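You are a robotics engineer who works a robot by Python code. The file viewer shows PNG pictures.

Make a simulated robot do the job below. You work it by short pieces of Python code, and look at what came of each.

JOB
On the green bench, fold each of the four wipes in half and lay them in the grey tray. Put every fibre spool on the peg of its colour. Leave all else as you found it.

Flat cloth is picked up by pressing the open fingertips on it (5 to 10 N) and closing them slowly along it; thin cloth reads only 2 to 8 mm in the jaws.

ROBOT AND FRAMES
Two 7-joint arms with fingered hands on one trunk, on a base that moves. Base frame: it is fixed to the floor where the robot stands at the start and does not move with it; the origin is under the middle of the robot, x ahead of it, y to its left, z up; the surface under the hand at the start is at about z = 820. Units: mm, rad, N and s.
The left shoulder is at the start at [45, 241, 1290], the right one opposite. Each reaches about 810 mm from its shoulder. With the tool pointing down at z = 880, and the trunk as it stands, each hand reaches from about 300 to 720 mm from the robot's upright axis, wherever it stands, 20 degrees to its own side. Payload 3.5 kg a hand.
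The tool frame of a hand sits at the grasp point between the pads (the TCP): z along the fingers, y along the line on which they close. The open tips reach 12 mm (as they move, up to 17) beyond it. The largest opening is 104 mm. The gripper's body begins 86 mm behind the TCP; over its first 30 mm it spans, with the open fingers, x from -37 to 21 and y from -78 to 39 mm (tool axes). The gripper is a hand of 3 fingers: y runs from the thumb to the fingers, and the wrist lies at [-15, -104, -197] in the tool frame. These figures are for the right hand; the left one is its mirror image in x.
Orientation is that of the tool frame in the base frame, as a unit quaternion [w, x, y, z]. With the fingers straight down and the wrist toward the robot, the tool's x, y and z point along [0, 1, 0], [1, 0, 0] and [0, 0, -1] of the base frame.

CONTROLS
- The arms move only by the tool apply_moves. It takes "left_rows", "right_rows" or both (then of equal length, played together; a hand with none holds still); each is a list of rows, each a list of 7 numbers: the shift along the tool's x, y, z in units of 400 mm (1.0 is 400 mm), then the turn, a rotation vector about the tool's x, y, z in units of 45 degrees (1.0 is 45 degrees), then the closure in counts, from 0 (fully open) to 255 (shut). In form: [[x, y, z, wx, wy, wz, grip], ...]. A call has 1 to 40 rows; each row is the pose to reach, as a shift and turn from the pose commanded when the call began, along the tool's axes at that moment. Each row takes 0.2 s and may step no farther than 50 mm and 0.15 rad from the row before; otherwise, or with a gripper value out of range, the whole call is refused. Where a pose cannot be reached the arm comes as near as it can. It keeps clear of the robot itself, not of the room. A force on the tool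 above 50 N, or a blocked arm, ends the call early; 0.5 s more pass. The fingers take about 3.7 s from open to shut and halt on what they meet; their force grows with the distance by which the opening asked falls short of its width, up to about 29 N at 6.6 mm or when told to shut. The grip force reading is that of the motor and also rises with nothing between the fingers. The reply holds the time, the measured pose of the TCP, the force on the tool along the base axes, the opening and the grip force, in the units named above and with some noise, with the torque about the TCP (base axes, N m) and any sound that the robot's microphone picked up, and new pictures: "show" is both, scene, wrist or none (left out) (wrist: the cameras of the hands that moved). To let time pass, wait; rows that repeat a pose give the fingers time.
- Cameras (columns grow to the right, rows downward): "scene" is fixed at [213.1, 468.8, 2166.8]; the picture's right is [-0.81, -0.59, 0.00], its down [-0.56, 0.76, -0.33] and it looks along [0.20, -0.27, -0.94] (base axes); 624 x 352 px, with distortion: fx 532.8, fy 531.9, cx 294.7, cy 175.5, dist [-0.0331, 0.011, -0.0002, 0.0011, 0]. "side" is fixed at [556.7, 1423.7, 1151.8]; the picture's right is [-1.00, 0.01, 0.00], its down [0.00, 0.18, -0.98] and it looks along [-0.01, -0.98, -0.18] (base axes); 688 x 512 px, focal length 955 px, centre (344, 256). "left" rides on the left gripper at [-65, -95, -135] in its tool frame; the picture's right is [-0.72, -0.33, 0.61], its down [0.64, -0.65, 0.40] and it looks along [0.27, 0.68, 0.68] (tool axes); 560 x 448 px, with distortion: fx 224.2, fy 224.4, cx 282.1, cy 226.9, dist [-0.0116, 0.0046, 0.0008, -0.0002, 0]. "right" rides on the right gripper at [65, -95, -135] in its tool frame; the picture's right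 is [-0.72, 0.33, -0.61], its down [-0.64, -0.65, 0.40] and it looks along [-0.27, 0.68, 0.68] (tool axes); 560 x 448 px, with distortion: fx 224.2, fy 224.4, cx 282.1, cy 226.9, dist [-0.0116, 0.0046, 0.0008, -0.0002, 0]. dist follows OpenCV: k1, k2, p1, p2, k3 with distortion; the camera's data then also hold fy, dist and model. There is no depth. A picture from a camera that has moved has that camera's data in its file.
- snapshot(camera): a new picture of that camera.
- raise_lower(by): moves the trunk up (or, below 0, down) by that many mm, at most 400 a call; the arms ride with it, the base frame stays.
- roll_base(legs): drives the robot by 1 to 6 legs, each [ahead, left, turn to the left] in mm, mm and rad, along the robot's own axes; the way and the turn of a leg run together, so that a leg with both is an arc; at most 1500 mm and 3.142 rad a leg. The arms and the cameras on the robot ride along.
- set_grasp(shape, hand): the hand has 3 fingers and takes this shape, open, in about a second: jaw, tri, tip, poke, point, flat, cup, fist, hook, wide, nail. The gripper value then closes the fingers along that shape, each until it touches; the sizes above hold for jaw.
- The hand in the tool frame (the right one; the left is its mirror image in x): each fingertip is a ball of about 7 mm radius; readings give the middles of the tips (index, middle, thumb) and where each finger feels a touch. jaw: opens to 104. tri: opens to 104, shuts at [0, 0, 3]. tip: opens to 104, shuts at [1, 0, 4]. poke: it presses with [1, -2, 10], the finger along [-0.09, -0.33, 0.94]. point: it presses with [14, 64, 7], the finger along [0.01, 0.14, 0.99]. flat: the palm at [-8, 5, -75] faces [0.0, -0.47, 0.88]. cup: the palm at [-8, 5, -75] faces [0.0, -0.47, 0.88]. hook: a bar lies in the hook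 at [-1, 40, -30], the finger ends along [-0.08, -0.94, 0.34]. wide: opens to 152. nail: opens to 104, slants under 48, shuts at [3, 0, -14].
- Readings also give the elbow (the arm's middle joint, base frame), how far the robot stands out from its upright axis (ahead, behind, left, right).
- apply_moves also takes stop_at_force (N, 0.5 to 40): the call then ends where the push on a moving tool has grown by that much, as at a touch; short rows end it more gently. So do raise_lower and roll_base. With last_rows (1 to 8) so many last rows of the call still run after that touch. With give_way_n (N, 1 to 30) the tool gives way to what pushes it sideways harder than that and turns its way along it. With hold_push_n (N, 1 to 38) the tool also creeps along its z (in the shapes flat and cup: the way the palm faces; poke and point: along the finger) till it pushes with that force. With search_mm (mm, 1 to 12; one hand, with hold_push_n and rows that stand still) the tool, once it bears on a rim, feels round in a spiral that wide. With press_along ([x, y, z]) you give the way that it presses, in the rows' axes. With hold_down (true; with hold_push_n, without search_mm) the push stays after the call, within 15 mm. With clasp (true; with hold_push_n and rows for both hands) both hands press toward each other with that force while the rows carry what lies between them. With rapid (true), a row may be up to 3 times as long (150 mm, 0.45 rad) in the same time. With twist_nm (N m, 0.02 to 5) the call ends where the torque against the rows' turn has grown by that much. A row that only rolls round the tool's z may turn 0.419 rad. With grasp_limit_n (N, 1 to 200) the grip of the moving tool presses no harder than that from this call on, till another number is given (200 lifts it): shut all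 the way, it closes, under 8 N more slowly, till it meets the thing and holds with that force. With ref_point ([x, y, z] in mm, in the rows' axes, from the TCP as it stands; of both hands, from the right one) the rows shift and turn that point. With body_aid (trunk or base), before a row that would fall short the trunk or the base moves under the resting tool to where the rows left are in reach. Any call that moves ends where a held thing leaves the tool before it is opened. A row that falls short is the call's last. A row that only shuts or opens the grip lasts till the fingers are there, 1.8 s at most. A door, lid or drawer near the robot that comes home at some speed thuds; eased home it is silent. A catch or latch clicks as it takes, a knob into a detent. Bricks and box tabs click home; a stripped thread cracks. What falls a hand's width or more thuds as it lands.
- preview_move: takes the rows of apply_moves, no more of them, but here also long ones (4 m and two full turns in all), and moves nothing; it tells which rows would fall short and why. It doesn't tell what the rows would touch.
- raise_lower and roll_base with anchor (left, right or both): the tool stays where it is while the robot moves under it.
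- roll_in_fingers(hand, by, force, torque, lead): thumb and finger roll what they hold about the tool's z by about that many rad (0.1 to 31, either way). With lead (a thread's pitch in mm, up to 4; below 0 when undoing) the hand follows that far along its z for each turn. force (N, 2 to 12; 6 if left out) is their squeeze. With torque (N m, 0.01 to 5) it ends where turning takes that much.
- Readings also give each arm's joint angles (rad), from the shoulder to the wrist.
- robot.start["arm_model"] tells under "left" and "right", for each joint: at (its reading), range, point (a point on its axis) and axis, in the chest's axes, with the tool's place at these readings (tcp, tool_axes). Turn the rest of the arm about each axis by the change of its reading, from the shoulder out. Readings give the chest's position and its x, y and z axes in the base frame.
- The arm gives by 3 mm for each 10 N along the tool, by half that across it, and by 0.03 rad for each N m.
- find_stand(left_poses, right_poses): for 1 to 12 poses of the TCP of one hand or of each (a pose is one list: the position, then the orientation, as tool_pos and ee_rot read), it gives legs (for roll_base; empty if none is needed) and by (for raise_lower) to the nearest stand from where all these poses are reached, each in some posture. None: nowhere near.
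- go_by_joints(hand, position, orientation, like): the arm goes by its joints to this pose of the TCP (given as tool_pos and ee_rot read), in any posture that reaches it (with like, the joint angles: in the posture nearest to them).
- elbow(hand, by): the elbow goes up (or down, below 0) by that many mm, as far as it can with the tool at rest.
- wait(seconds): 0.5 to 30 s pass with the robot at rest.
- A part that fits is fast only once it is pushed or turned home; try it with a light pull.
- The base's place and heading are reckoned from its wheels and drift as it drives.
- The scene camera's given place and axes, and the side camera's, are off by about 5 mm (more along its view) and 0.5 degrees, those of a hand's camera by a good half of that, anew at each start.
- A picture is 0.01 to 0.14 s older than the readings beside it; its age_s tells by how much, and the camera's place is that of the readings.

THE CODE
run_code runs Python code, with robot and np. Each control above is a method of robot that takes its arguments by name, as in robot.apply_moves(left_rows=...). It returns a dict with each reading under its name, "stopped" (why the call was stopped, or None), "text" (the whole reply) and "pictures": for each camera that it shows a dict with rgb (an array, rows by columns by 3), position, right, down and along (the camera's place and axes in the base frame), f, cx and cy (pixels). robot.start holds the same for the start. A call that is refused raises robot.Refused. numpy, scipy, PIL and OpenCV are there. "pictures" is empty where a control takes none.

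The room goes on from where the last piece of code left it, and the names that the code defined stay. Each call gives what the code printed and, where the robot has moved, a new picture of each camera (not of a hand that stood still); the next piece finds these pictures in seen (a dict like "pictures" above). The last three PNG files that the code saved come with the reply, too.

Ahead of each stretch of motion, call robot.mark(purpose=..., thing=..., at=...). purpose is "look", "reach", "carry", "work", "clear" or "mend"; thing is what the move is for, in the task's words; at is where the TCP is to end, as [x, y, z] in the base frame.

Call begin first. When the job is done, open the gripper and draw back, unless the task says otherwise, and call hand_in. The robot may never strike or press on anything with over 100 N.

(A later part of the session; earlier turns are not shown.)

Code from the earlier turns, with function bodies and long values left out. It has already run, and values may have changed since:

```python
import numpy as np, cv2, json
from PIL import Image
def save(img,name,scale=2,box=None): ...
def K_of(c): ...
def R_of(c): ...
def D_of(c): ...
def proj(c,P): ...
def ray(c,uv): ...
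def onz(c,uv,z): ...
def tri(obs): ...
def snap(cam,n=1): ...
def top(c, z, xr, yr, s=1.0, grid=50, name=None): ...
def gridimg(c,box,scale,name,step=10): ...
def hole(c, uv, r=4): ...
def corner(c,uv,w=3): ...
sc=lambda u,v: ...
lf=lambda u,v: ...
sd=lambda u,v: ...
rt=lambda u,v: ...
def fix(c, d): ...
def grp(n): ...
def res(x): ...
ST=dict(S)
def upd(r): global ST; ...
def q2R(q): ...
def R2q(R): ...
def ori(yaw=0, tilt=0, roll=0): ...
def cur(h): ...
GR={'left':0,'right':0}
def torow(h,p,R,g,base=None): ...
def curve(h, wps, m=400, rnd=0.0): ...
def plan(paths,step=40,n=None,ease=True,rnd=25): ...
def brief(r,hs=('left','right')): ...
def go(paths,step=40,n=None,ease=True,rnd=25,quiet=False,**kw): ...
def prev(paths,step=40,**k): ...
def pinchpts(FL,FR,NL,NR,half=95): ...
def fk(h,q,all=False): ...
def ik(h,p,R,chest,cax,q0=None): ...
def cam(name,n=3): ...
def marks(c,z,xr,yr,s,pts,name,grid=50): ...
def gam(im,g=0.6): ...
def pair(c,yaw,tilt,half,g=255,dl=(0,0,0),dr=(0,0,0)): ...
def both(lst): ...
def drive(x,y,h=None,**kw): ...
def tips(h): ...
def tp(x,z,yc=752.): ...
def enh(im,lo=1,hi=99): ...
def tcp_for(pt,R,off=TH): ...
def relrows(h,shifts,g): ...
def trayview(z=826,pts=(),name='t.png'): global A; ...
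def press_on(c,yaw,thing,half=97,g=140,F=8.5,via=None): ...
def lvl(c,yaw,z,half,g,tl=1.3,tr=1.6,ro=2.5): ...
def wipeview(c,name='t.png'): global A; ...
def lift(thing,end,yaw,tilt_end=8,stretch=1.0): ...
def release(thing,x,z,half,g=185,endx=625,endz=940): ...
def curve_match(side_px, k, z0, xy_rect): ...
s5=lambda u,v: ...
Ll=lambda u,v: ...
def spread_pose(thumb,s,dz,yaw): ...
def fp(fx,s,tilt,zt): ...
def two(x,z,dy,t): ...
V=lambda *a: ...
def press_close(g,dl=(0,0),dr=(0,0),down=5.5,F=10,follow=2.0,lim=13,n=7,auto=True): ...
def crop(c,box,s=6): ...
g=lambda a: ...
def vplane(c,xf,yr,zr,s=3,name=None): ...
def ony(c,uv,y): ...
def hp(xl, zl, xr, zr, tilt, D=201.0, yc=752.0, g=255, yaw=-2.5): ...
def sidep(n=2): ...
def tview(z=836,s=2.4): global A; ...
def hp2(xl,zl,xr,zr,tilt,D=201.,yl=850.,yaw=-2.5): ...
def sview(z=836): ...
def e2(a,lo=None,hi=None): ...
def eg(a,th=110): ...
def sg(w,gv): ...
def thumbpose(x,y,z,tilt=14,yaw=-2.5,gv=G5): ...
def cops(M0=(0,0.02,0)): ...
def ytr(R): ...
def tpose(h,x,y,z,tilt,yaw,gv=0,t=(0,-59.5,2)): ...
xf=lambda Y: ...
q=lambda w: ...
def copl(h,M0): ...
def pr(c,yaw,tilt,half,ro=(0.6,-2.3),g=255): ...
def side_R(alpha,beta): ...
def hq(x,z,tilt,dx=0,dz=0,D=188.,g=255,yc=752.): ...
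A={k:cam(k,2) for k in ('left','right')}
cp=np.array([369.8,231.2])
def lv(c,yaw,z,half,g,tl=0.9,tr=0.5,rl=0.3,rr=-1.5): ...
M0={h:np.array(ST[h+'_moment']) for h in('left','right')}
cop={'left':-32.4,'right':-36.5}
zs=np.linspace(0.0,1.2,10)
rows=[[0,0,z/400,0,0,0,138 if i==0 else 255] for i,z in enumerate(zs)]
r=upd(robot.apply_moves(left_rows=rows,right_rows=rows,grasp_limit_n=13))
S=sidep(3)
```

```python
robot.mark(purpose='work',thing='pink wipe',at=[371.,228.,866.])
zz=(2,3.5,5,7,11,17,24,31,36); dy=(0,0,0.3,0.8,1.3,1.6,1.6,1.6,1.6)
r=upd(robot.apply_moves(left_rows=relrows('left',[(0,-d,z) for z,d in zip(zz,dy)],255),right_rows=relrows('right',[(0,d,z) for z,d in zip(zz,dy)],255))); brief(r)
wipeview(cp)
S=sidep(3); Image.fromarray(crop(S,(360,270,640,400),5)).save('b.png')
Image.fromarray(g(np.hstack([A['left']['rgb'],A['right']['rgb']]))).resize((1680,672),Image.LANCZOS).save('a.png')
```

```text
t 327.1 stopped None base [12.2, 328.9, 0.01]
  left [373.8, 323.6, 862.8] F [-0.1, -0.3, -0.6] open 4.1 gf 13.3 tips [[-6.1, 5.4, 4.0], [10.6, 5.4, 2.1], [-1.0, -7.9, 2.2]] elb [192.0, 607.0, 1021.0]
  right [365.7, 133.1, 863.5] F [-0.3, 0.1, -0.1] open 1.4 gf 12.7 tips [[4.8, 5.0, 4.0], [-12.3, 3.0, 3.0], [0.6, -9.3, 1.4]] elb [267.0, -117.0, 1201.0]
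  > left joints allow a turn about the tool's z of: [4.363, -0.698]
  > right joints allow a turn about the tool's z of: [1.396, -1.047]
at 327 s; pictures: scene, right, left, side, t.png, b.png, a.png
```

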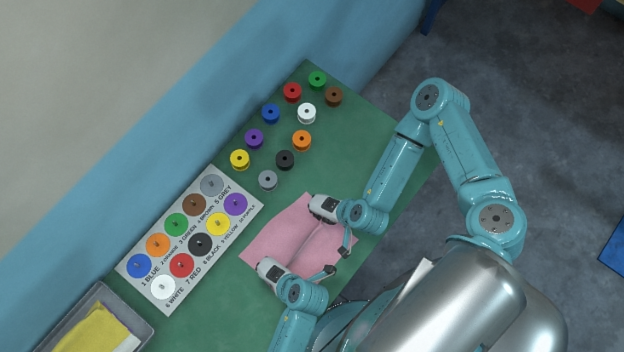

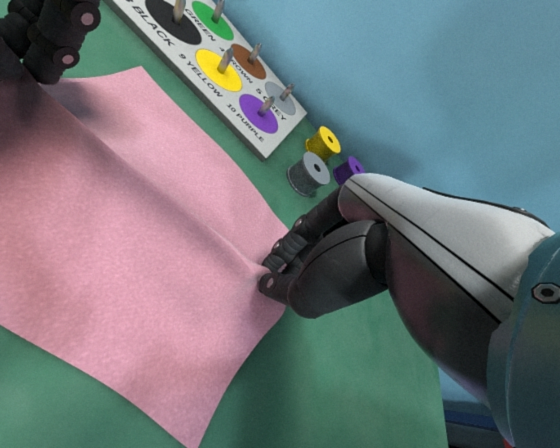

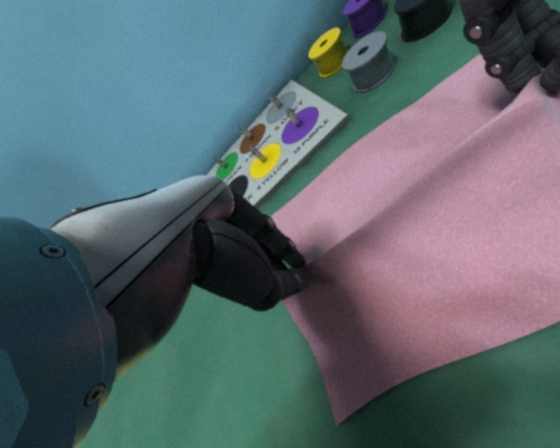

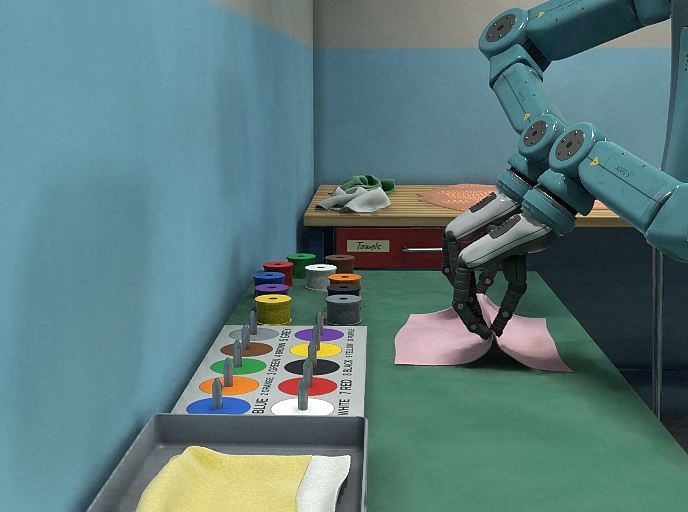

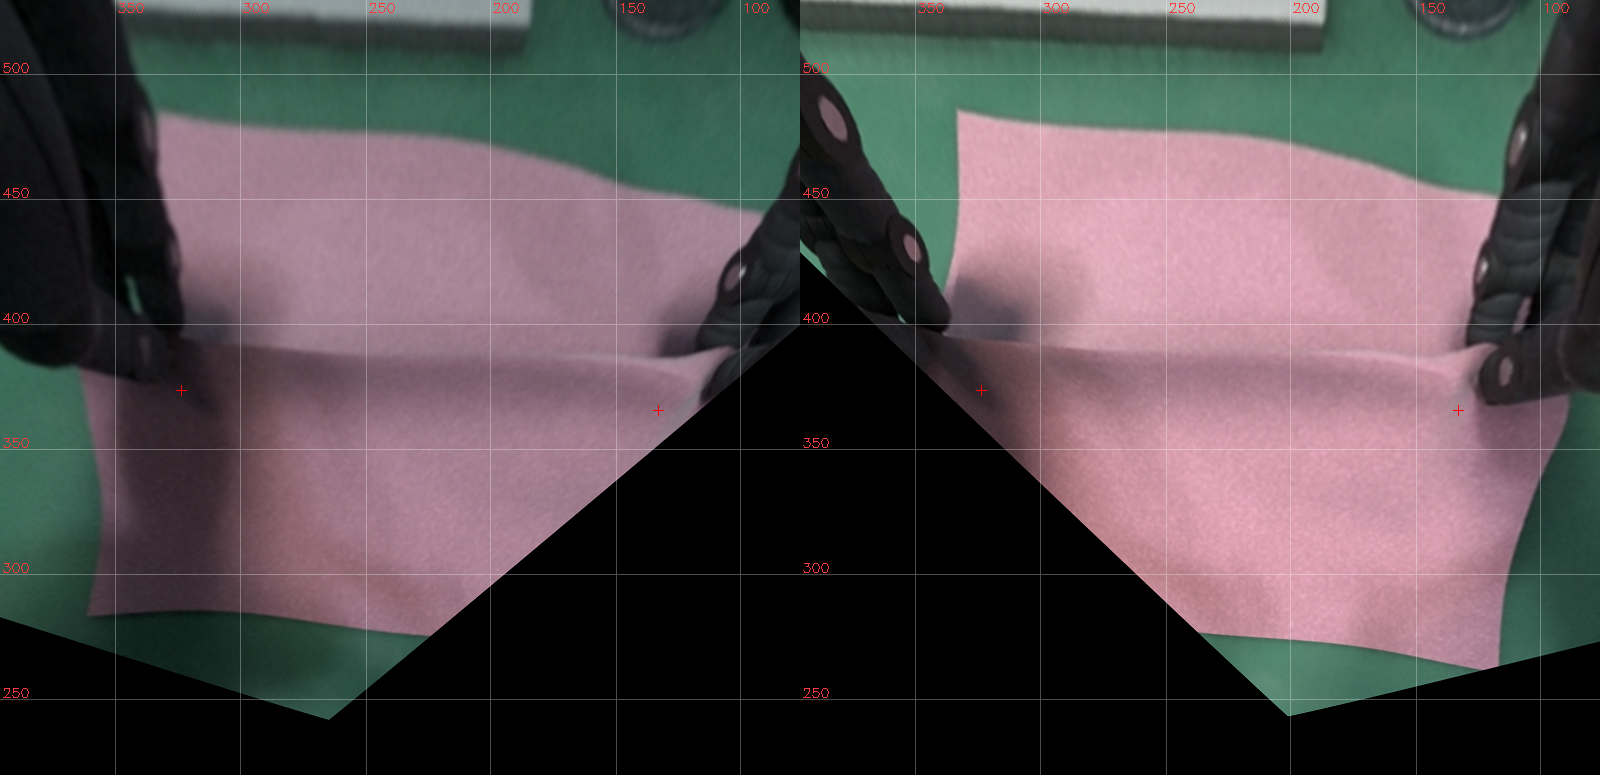

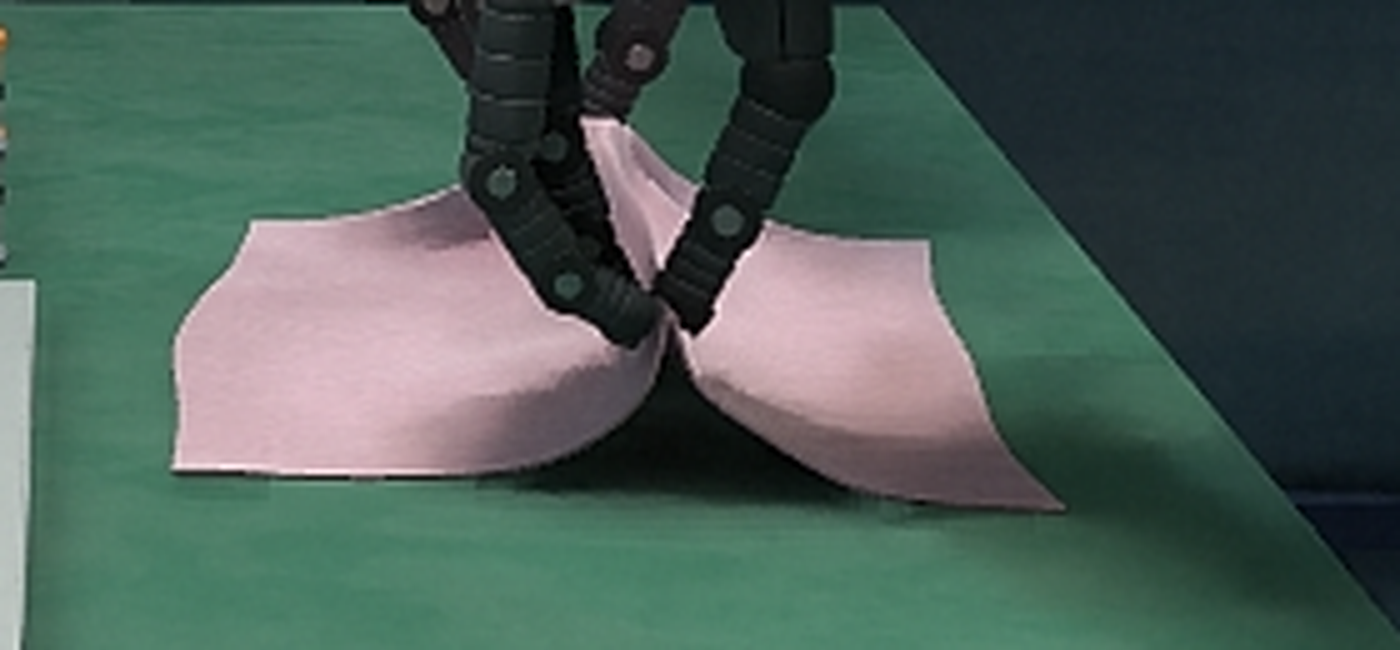

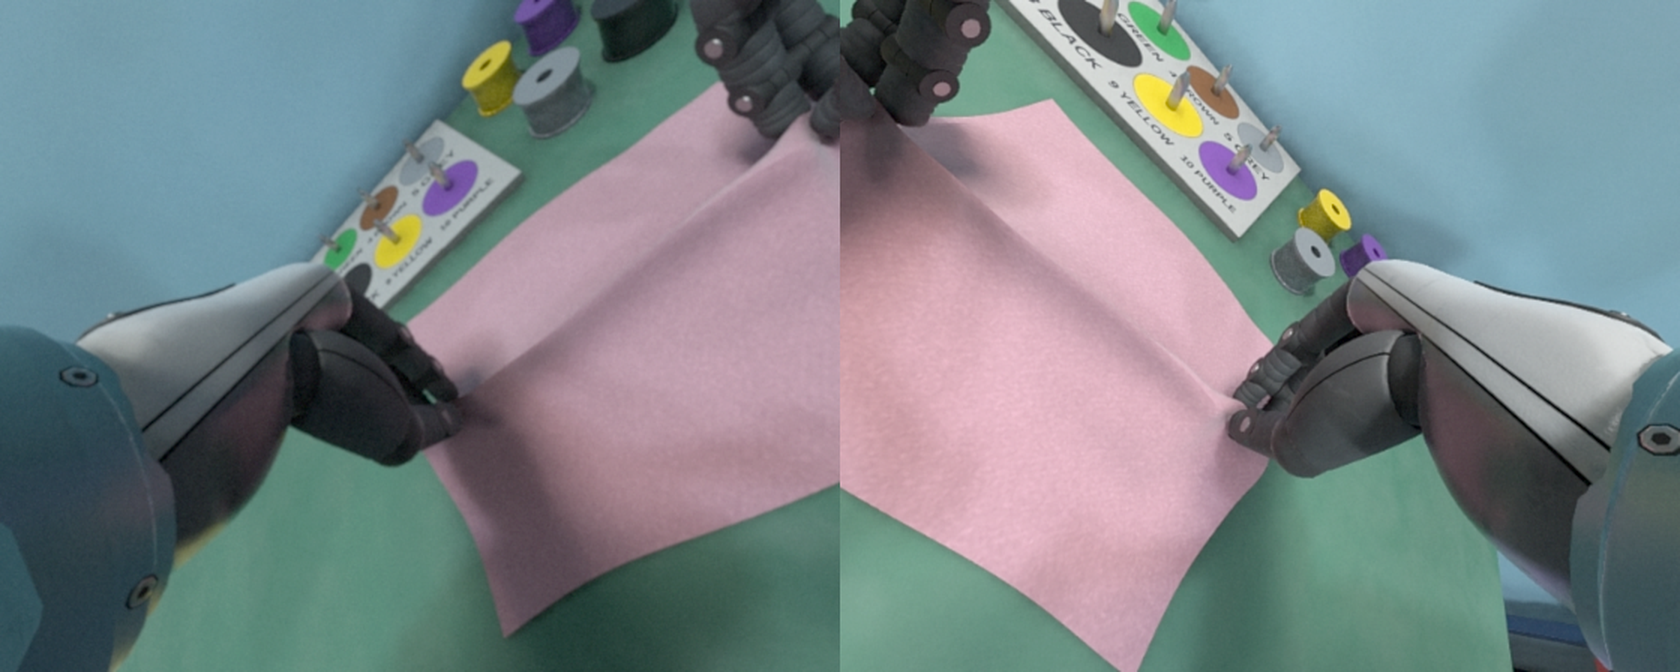

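```python
pL,_=cur('left'); pR,_=cur('right'); c=(pL+pR)/2; d=pL-pR; half=np.linalg.norm(d[:2])/2; y0=np.degrees(np.arctan2(-d[0],d[1])); print(c,half,y0)
HP=half-0.8
ro=(0.3,-1.5)
end=[445,c[1]+35,985]
W=both([pr([c[0]+2,c[1],890],y0,0.5,HP,ro),pr([c[0]+15,c[1],935],y0,1,HP,ro),pr([412,c[1]+8,968],y0,3,HP,ro),pr(end,-2.5,8,HP,ro)])
rr=prev(W,step=18,rnd=20)
if 'short' not in rr['text']:
    robot.mark(purpose='work',thing='pink wipe',at=list(map(float,end)))
    r=go(W,step=18,rnd=20)
    A={k:cam(k,1) for k in ('left','right')}; S=sidep(1)
    Image.fromarray(g(crop(S,(330,120,600,400),4))).save('b.png')
    Image.fromarray(g(np.hstack([A['left']['rgb'],A['right']['rgb']]))).resize((1680,672),Image.LANCZOS).save('a.png')
```

```text
[369.75 228.35 863.15] 95.33606348072067 -2.434731935913729
13 rows: every row is in reach
left fingertips at the last pose, as now bent (base frame): [[454.0, 351.0, 982.0], [455.0, 368.0, 984.0], [441.0, 357.0, 982.0]]
right fingertips at the last pose, as now bent (base frame): [[447.0, 174.0, 982.0], [444.0, 157.0, 983.0], [432.0, 170.0, 982.0]]
t 330.0 stopped None base [12.2, 328.8, 0.01]
  left [448.7, 357.4, 984.8] F [-0.4, 0.3, -0.3] open 4.1 gf 12.7 tips [[-6.1, 5.4, 4.0], [10.6, 5.4, 2.1], [-1.0, -7.9, 2.2]] elb [246.0, 626.0, 1059.0]
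  right [441.1, 169.3, 985.5] F [-0.1, 0.3, -0.1] open 1.4 gf 13.1 tips [[4.8, 5.0, 4.0], [-12.3, 3.0, 3.0], [0.6, -9.3, 1.4]] elb [297.0, -100.0, 1255.0]
  > left joints allow a turn about the tool's z of: [4.363, -0.698]
  > right joints allow a turn about the tool's z of: [1.396, -1.222]
at 330 s; pictures: scene, right, left, side, b.png, a.png
```

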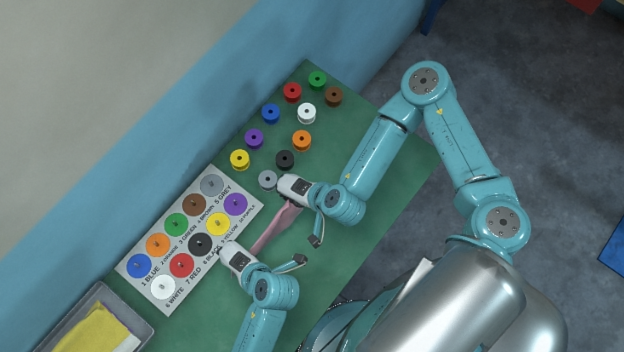

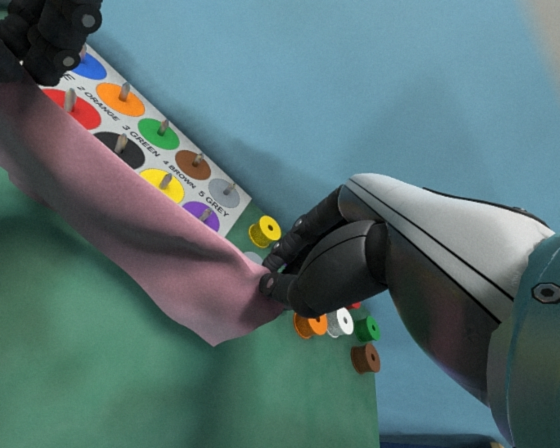

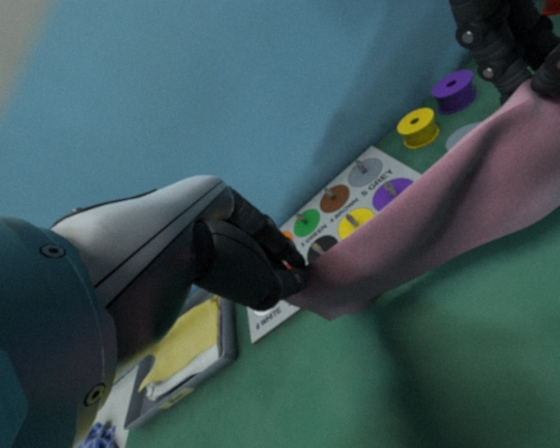

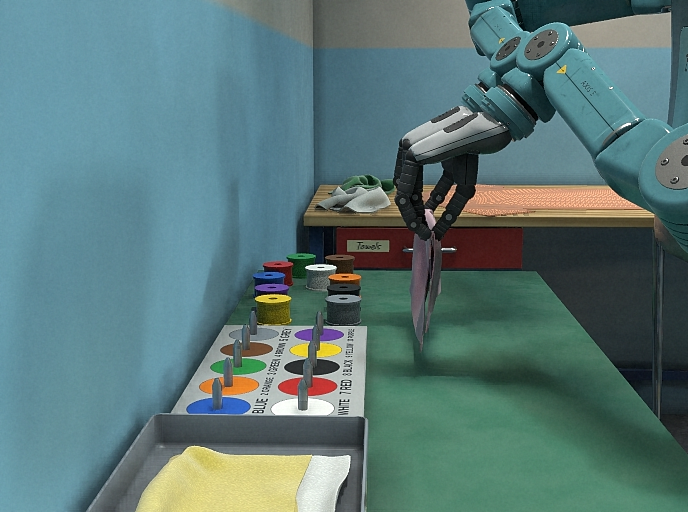

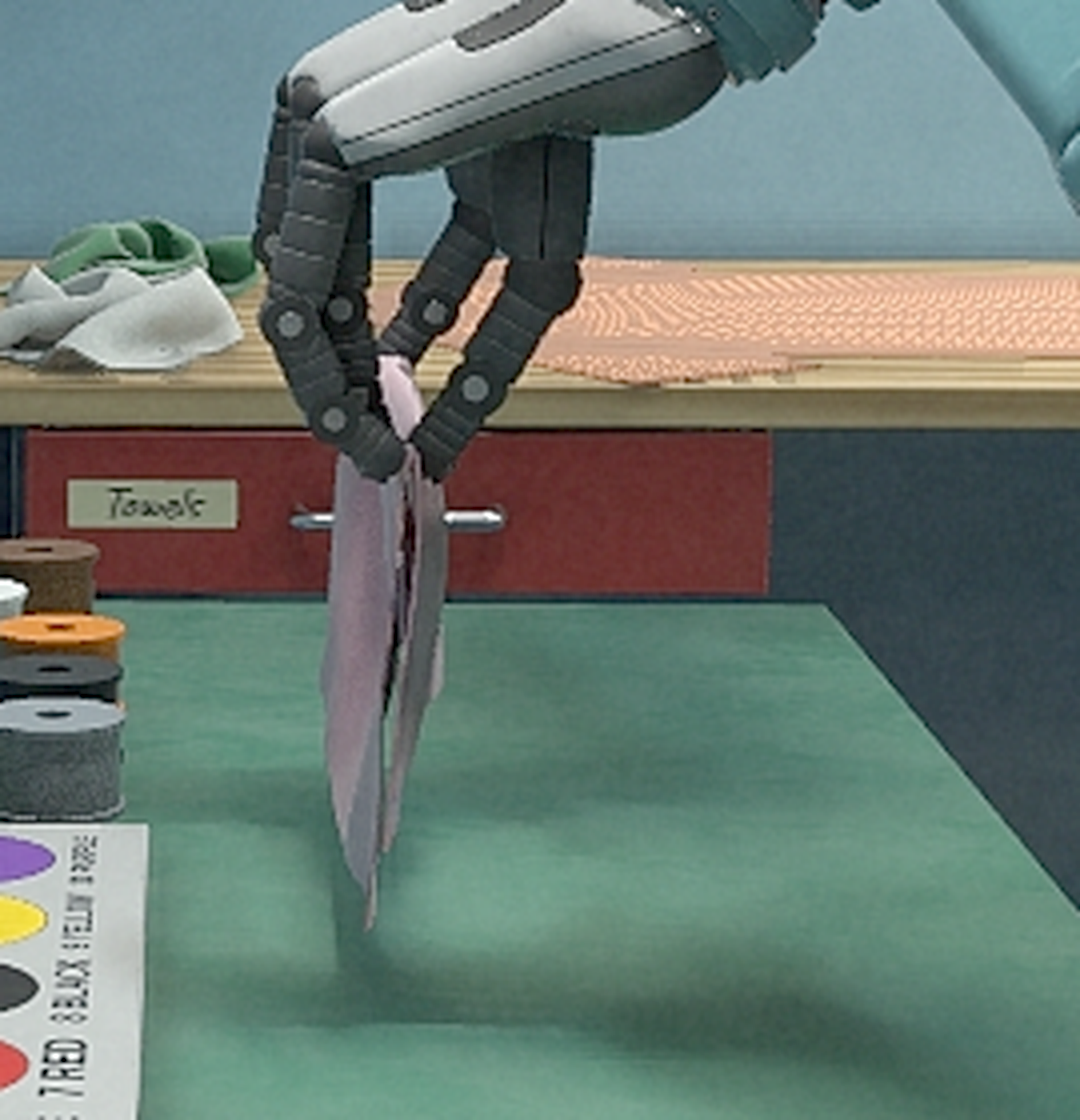

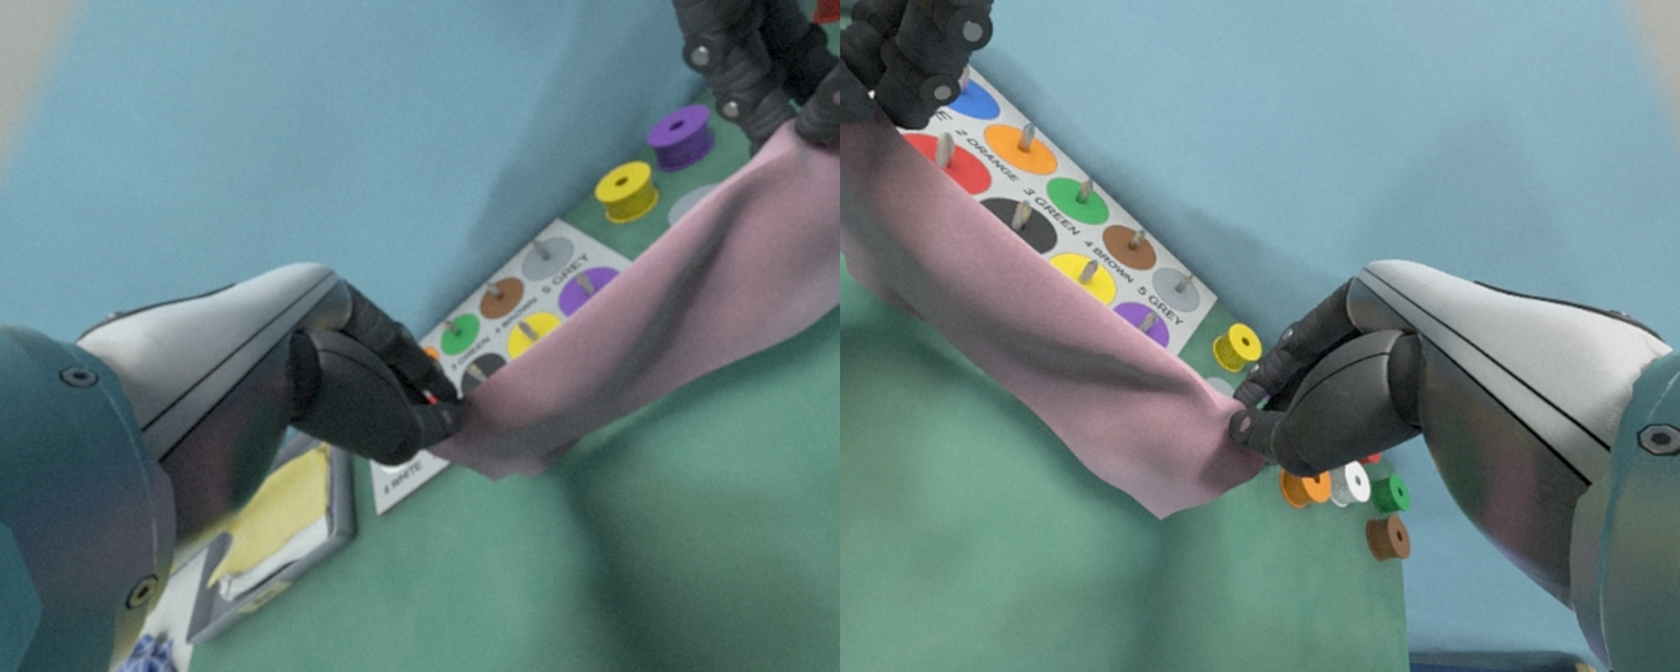

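```python
print('near flap L',tri([(S,(426.8,333)),(A['left'],(330,320))])); print('far flap L',tri([(S,(422.5,353)),(A['left'],(350,318))]))
print('near flap R',tri([(S,(439.5,294)),(A['right'],(214,346))]))
robot.mark(purpose='carry',thing='pink wipe',at=[465.,675.,985.])
r=drive(30.0,738.0)
A={k:cam(k,3) for k in ('left','right')}; S=cam('side',2)
Image.fromarray(g(np.hstack([A['left']['rgb'],A['right']['rgb']]))).resize((1680,672),Image.LANCZOS).save('a.png')
ims=[marks(A[k],852.5,(500,760),(480,930),1.8,[],'t.png',grid=25) for k in('left','right')]
Image.fromarray(g(np.hstack(ims))).save('t.png')
```

```text
near flap L (array([455.4703518 , 389.77333434, 873.63909257]), [array([-0.8 , -0.39]), array([0.39, 0.87])])
far flap L (array([457.99614364, 376.47794736, 846.51155124]), [array([-0.2 , -0.09]), array([0.1 , 0.21])])
near flap R (array([417.39219655, 141.59278986, 862.28176559]), [array([-2.48, -1.17]), array([-2.7 ,  3.24])])
t 332.9 stopped None base [30.2, 730.1, 0.005]
  left [464.5, 756.7, 985.6] F [0.2, 0.2, -0.5] open 4.1 gf 12.9 tips [[-6.1, 5.4, 4.0], [10.6, 5.4, 2.1], [-1.0, -7.9, 2.2]] elb [262.0, 1026.0, 1059.0]
  right [456.5, 567.9, 985.1] F [-0.3, 0.6, 0.0] open 1.4 gf 12.8 tips [[4.8, 5.0, 4.0], [-12.3, 3.0, 3.0], [0.6, -9.3, 1.4]] elb [313.0, 300.0, 1255.0]
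at 334 s; pictures: scene, right, left, side, a.png, t.png
```

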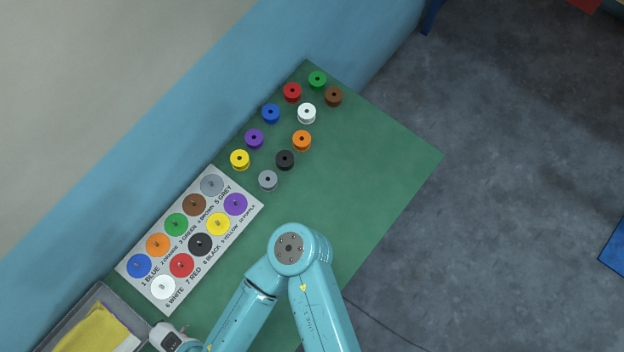

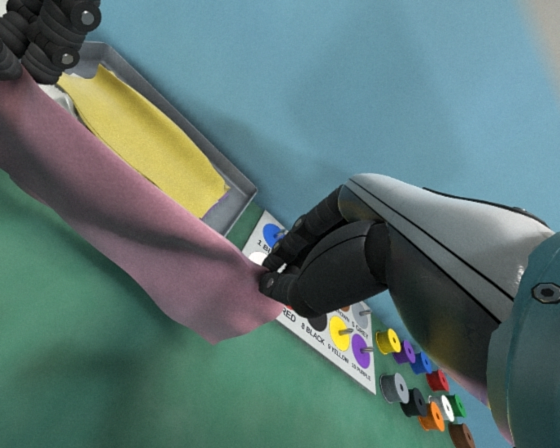

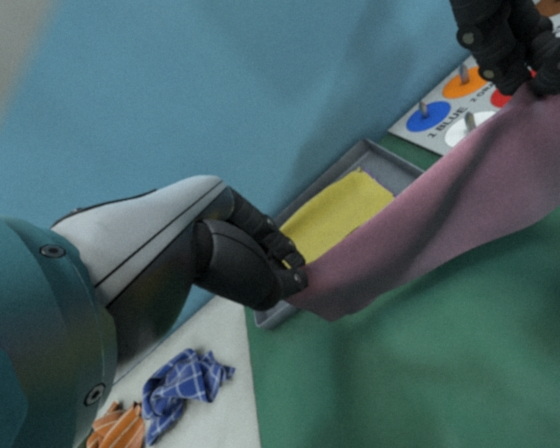

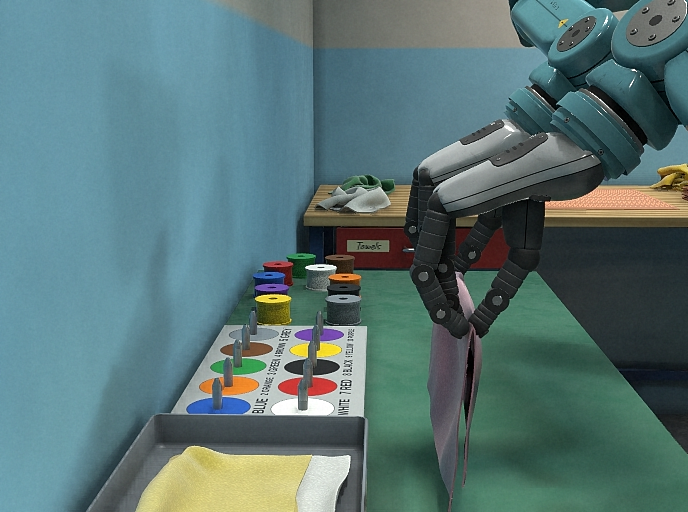

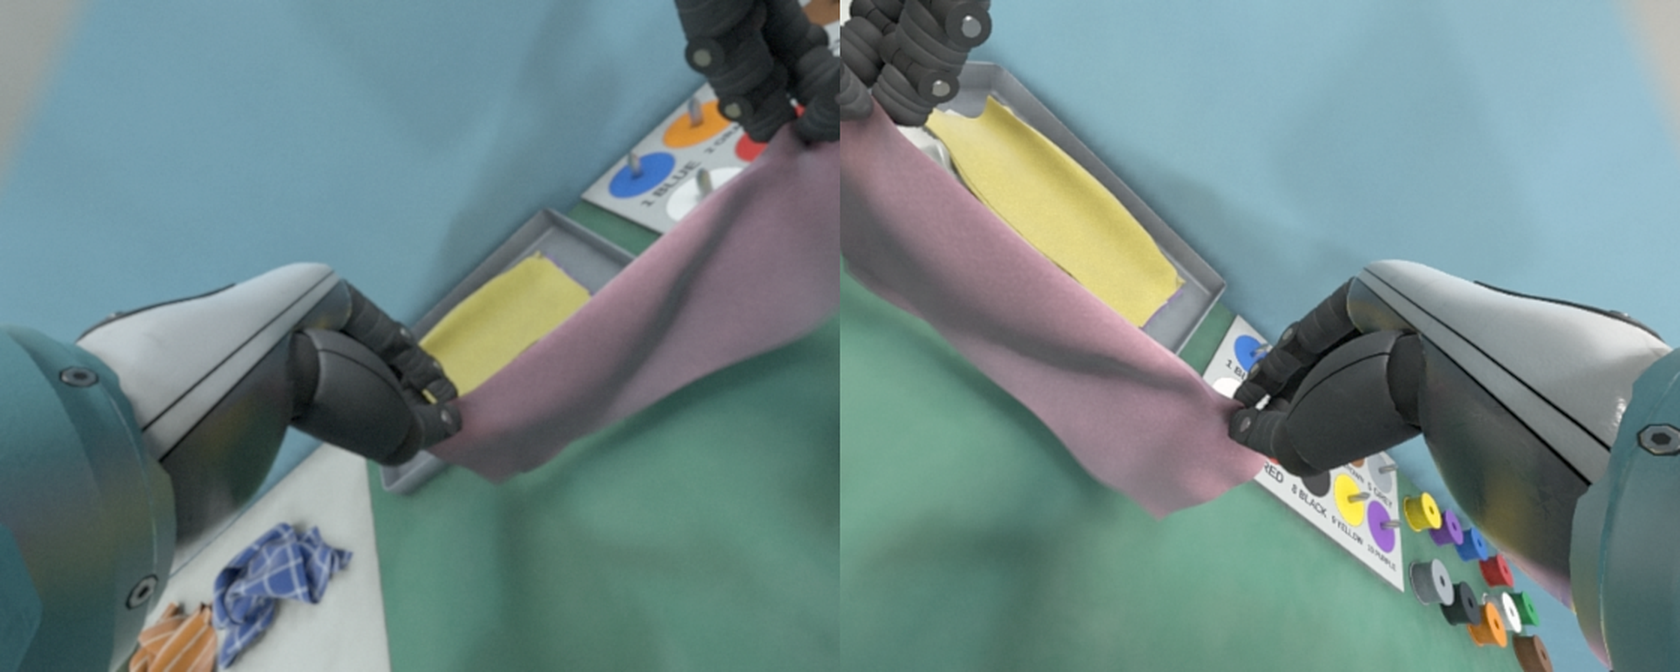

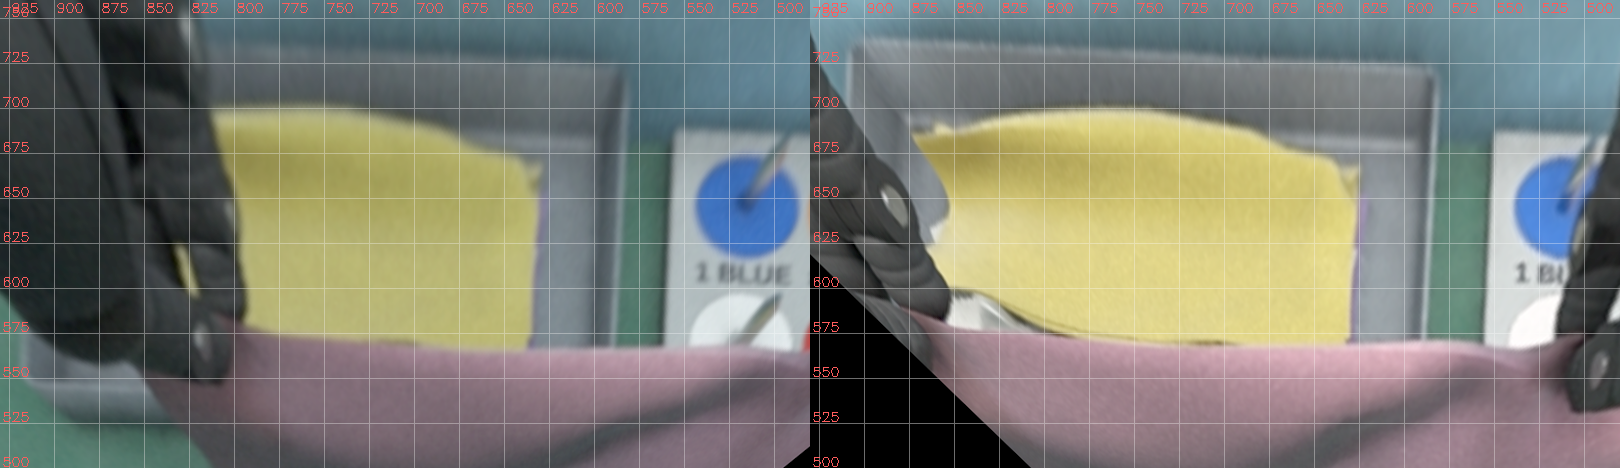

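```python
print(upd(robot.snapshot(camera='side')).get('robot x, y, heading') if False else ST['robot x, y, heading'])
pL,_=cur('left'); pR,_=cur('right'); D=np.linalg.norm(pL-pR); print(D)
def hq2(x,z,tilt,dx=0,g=255):
    L,R=hp(x-dx,z,x+dx,z,tilt,D=189.,yc=745.,g=g)
    return (L[0],ori(-2.5,tilt,0.3),g),(R[0],ori(-2.5,tilt,-1.5),g)
W=both([hq2(478,983,8),hq2(522,958,9),hq2(576,925,9,-1),hq2(628,897,8,-2),hq2(675,877,8,-2)])
rr=prev(W,step=18,rnd=15)
if 'short' not in rr['text']:
    robot.mark(purpose='carry',thing='pink wipe',at=[675.,744.,877.])
    r=go(W,step=18,rnd=15)
    OFF=np.array([0.,-18.,0.])
    tview(845)
```

```text
[30.2, 730.1, 0.005]
188.970076996333
24 rows: every row is in reach
left fingertips at the last pose, as now bent (base frame): [[687.0, 832.0, 873.0], [687.0, 849.0, 875.0], [673.0, 837.0, 873.0]]
right fingertips at the last pose, as now bent (base frame): [[675.0, 654.0, 874.0], [672.0, 638.0, 875.0], [660.0, 650.0, 874.0]]
t 340.1 stopped None base [31.4, 727.5, 0.004]
  left [680.6, 837.4, 876.7] F [-0.5, 0.6, -0.7] open 4.1 gf 12.9 tips [[-6.1, 5.4, 4.0], [10.6, 5.4, 2.1], [-1.0, -7.9, 2.2]] elb [311.0, 995.0, 1104.0]
  right [669.1, 650.5, 877.2] F [-1.1, 0.6, 0.5] open 1.4 gf 12.9 tips [[4.8, 5.0, 4.0], [-12.3, 3.0, 3.0], [0.6, -9.3, 1.4]] elb [362.0, 470.0, 1187.0]
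  > left joints allow a turn about the tool's z of: [0.524, -0.698]
  > right joints allow a turn about the tool's z of: [0.698, -0.524]
at 340 s; pictures: scene, right, left, side, a.png, b.png, t.png
```

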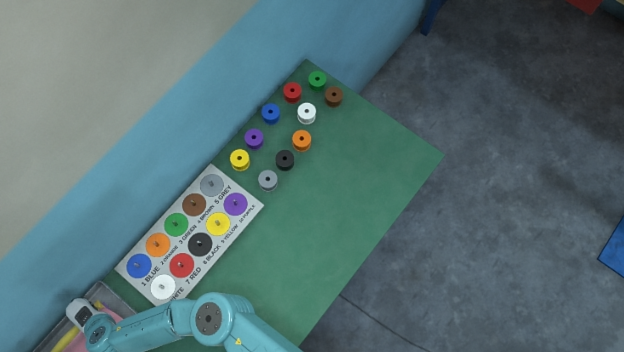

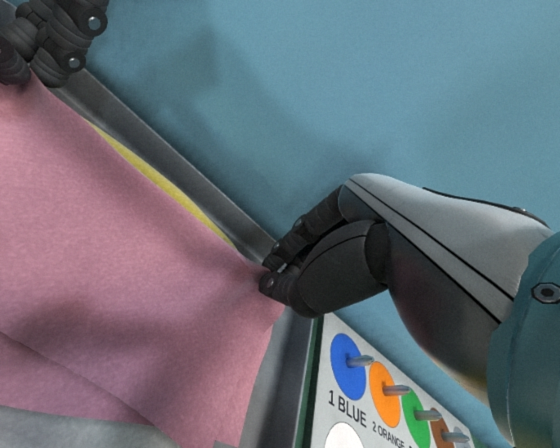

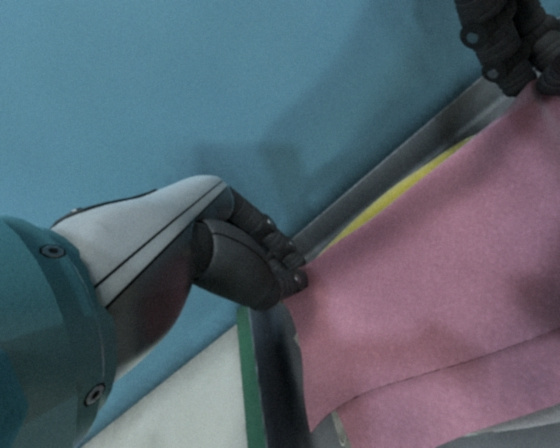

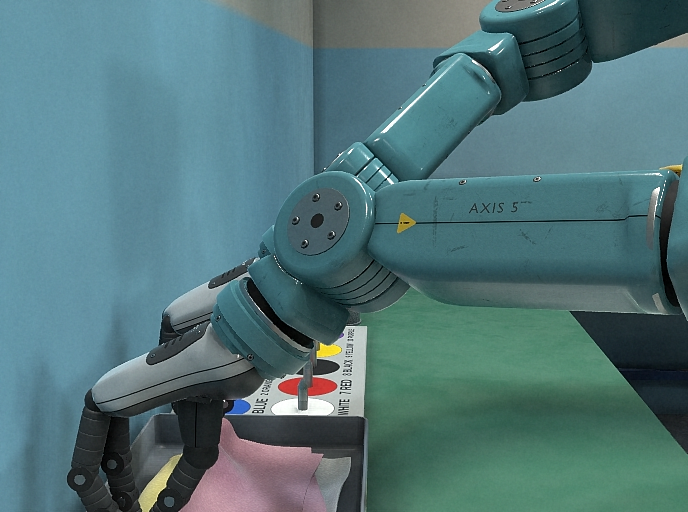

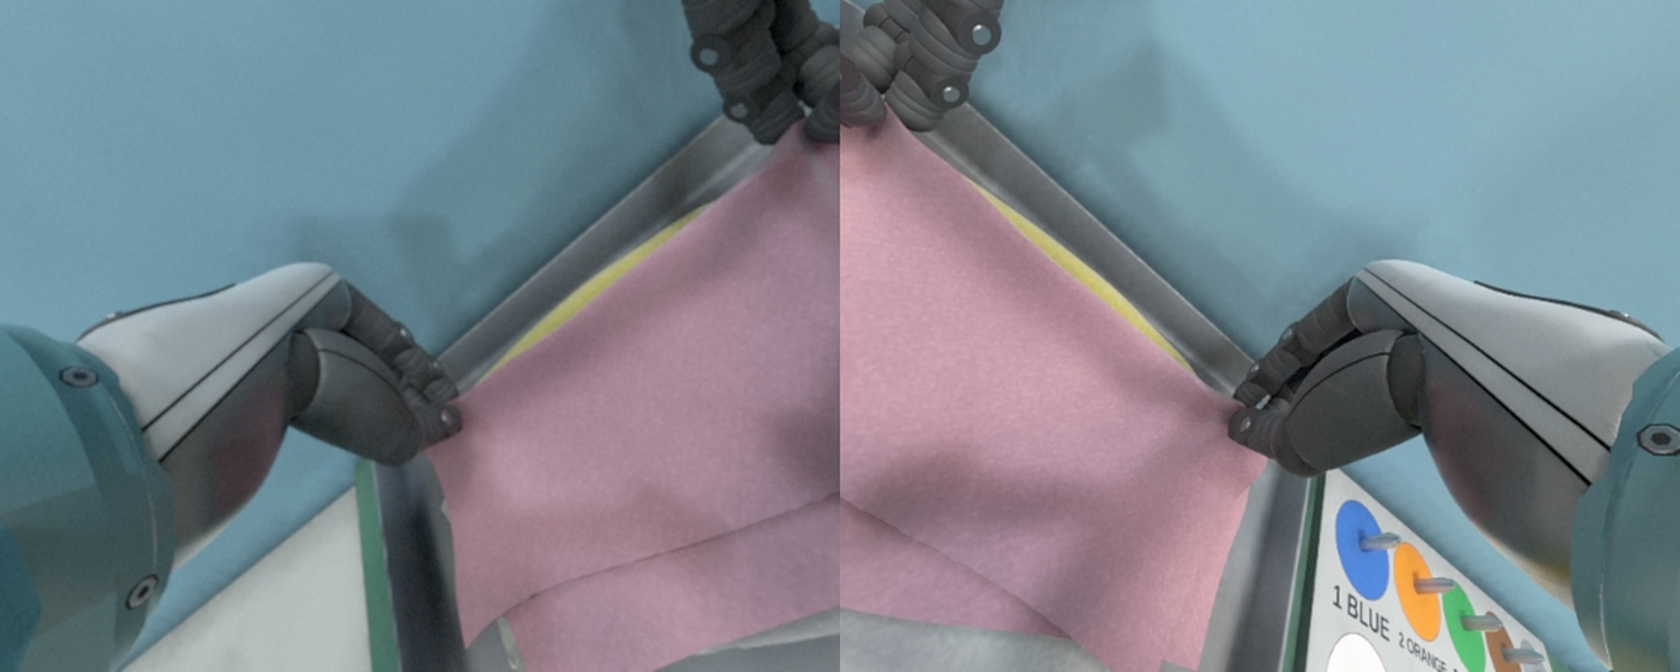

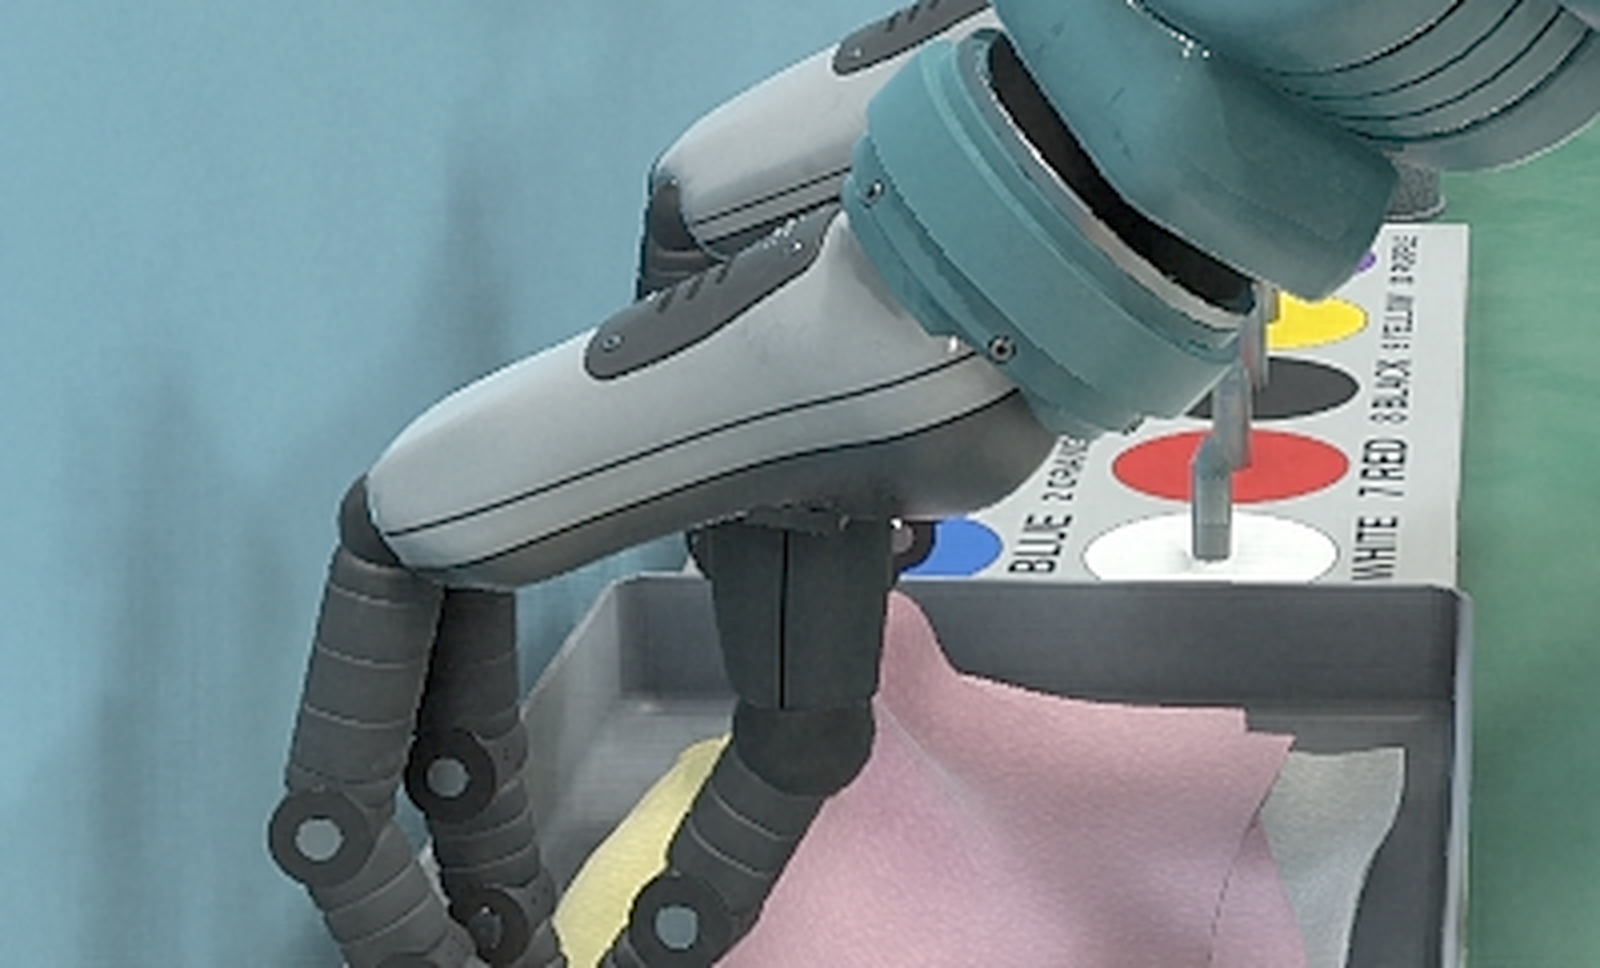

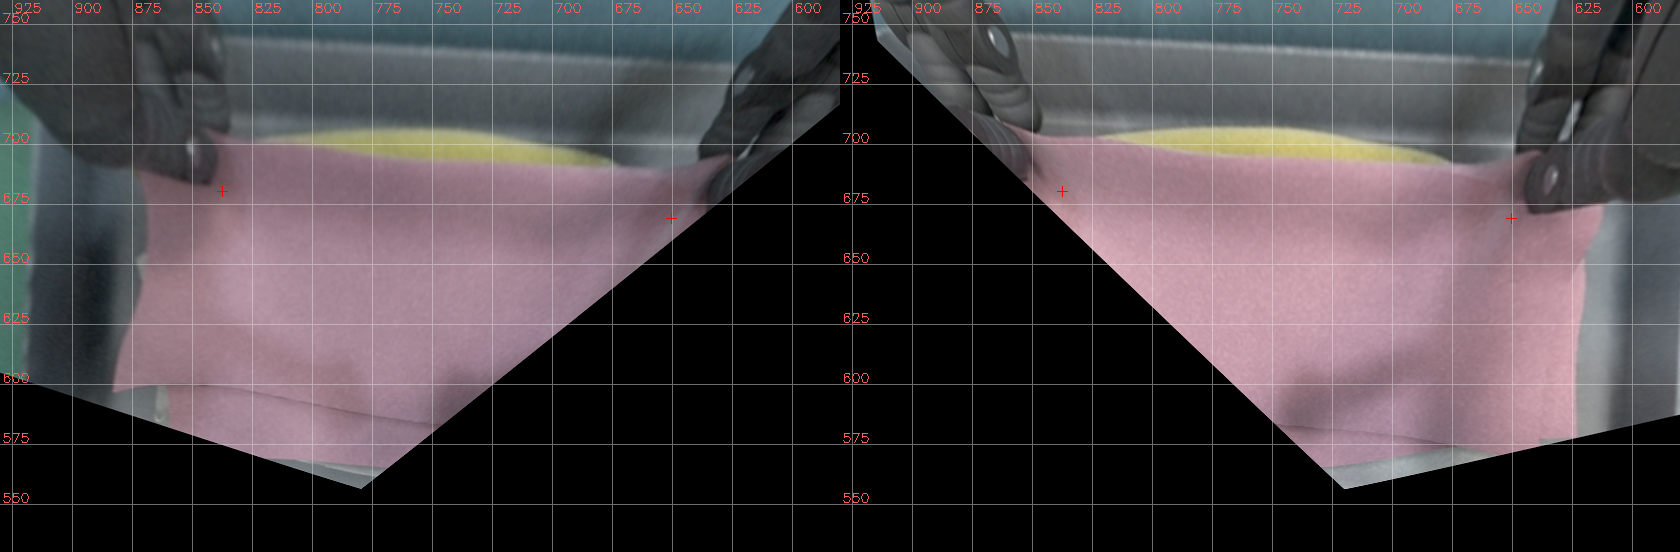

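```python
S=A['side']
# pink right corners (side view), left corners (left cam)
for nm,uv in [('top R',(1295/4,270+735/4)),('bot R',(1243/4,270+710/4)),('white fold R',(1403/4,270+748/4))]:
    print(nm,onz(S,uv,842).round(1),onz(S,uv,838).round(1))
print('top L',onz(A['left'],(311,432),846).round(1),'bot L edge',onz(A['left'],(350,447),843).round(1),onz(A['left'],(430,447),843).round(1))
# white's far right corners from the earlier view of the right camera
c=dict(A['right']); p,R=cur('right'); Rn=ori(-74.5,3,-2.3); pn=np.array([454.4,610.1,1108.9]); Q=Rn*R.inv()
c['position']=pn+Q.apply(np.array(c['position'])-p)
for k in('right','down','along'): c[k]=Q.apply(np.array(c[k]))
for uv in [(26.7,216.7),(48,232.7),(66.7,230),(107,288),(56,206)]: print(uv,onz(c,uv,836).round(1))
Image.fromarray(g(crop(A['left'],(260,300,560,448),5))).save('a.png')
```

```text
top R [[565.  649.1 842. ]] [[565.1 639.3 838. ]]
bot R [[576.2 635.3 842. ]] [[576.5 625.4 838. ]]
white fold R [[542.6 656.3 842. ]] [[542.4 646.6 838. ]]
top L [[596.3 881.6 846. ]] bot L edge [[582.7 861.6 843. ]] [[569.9 822.2 843. ]]
(26.7, 216.7) [[675.3 648.1 836. ]]
(48, 232.7) [[645.9 642.2 836. ]]
(66.7, 230) [[640.6 624.5 836. ]]
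(107, 288) [[542.8 632.2 836. ]]
(56, 206) [[678.2 616.  836. ]]
at 340 s; pictures: a.png
```

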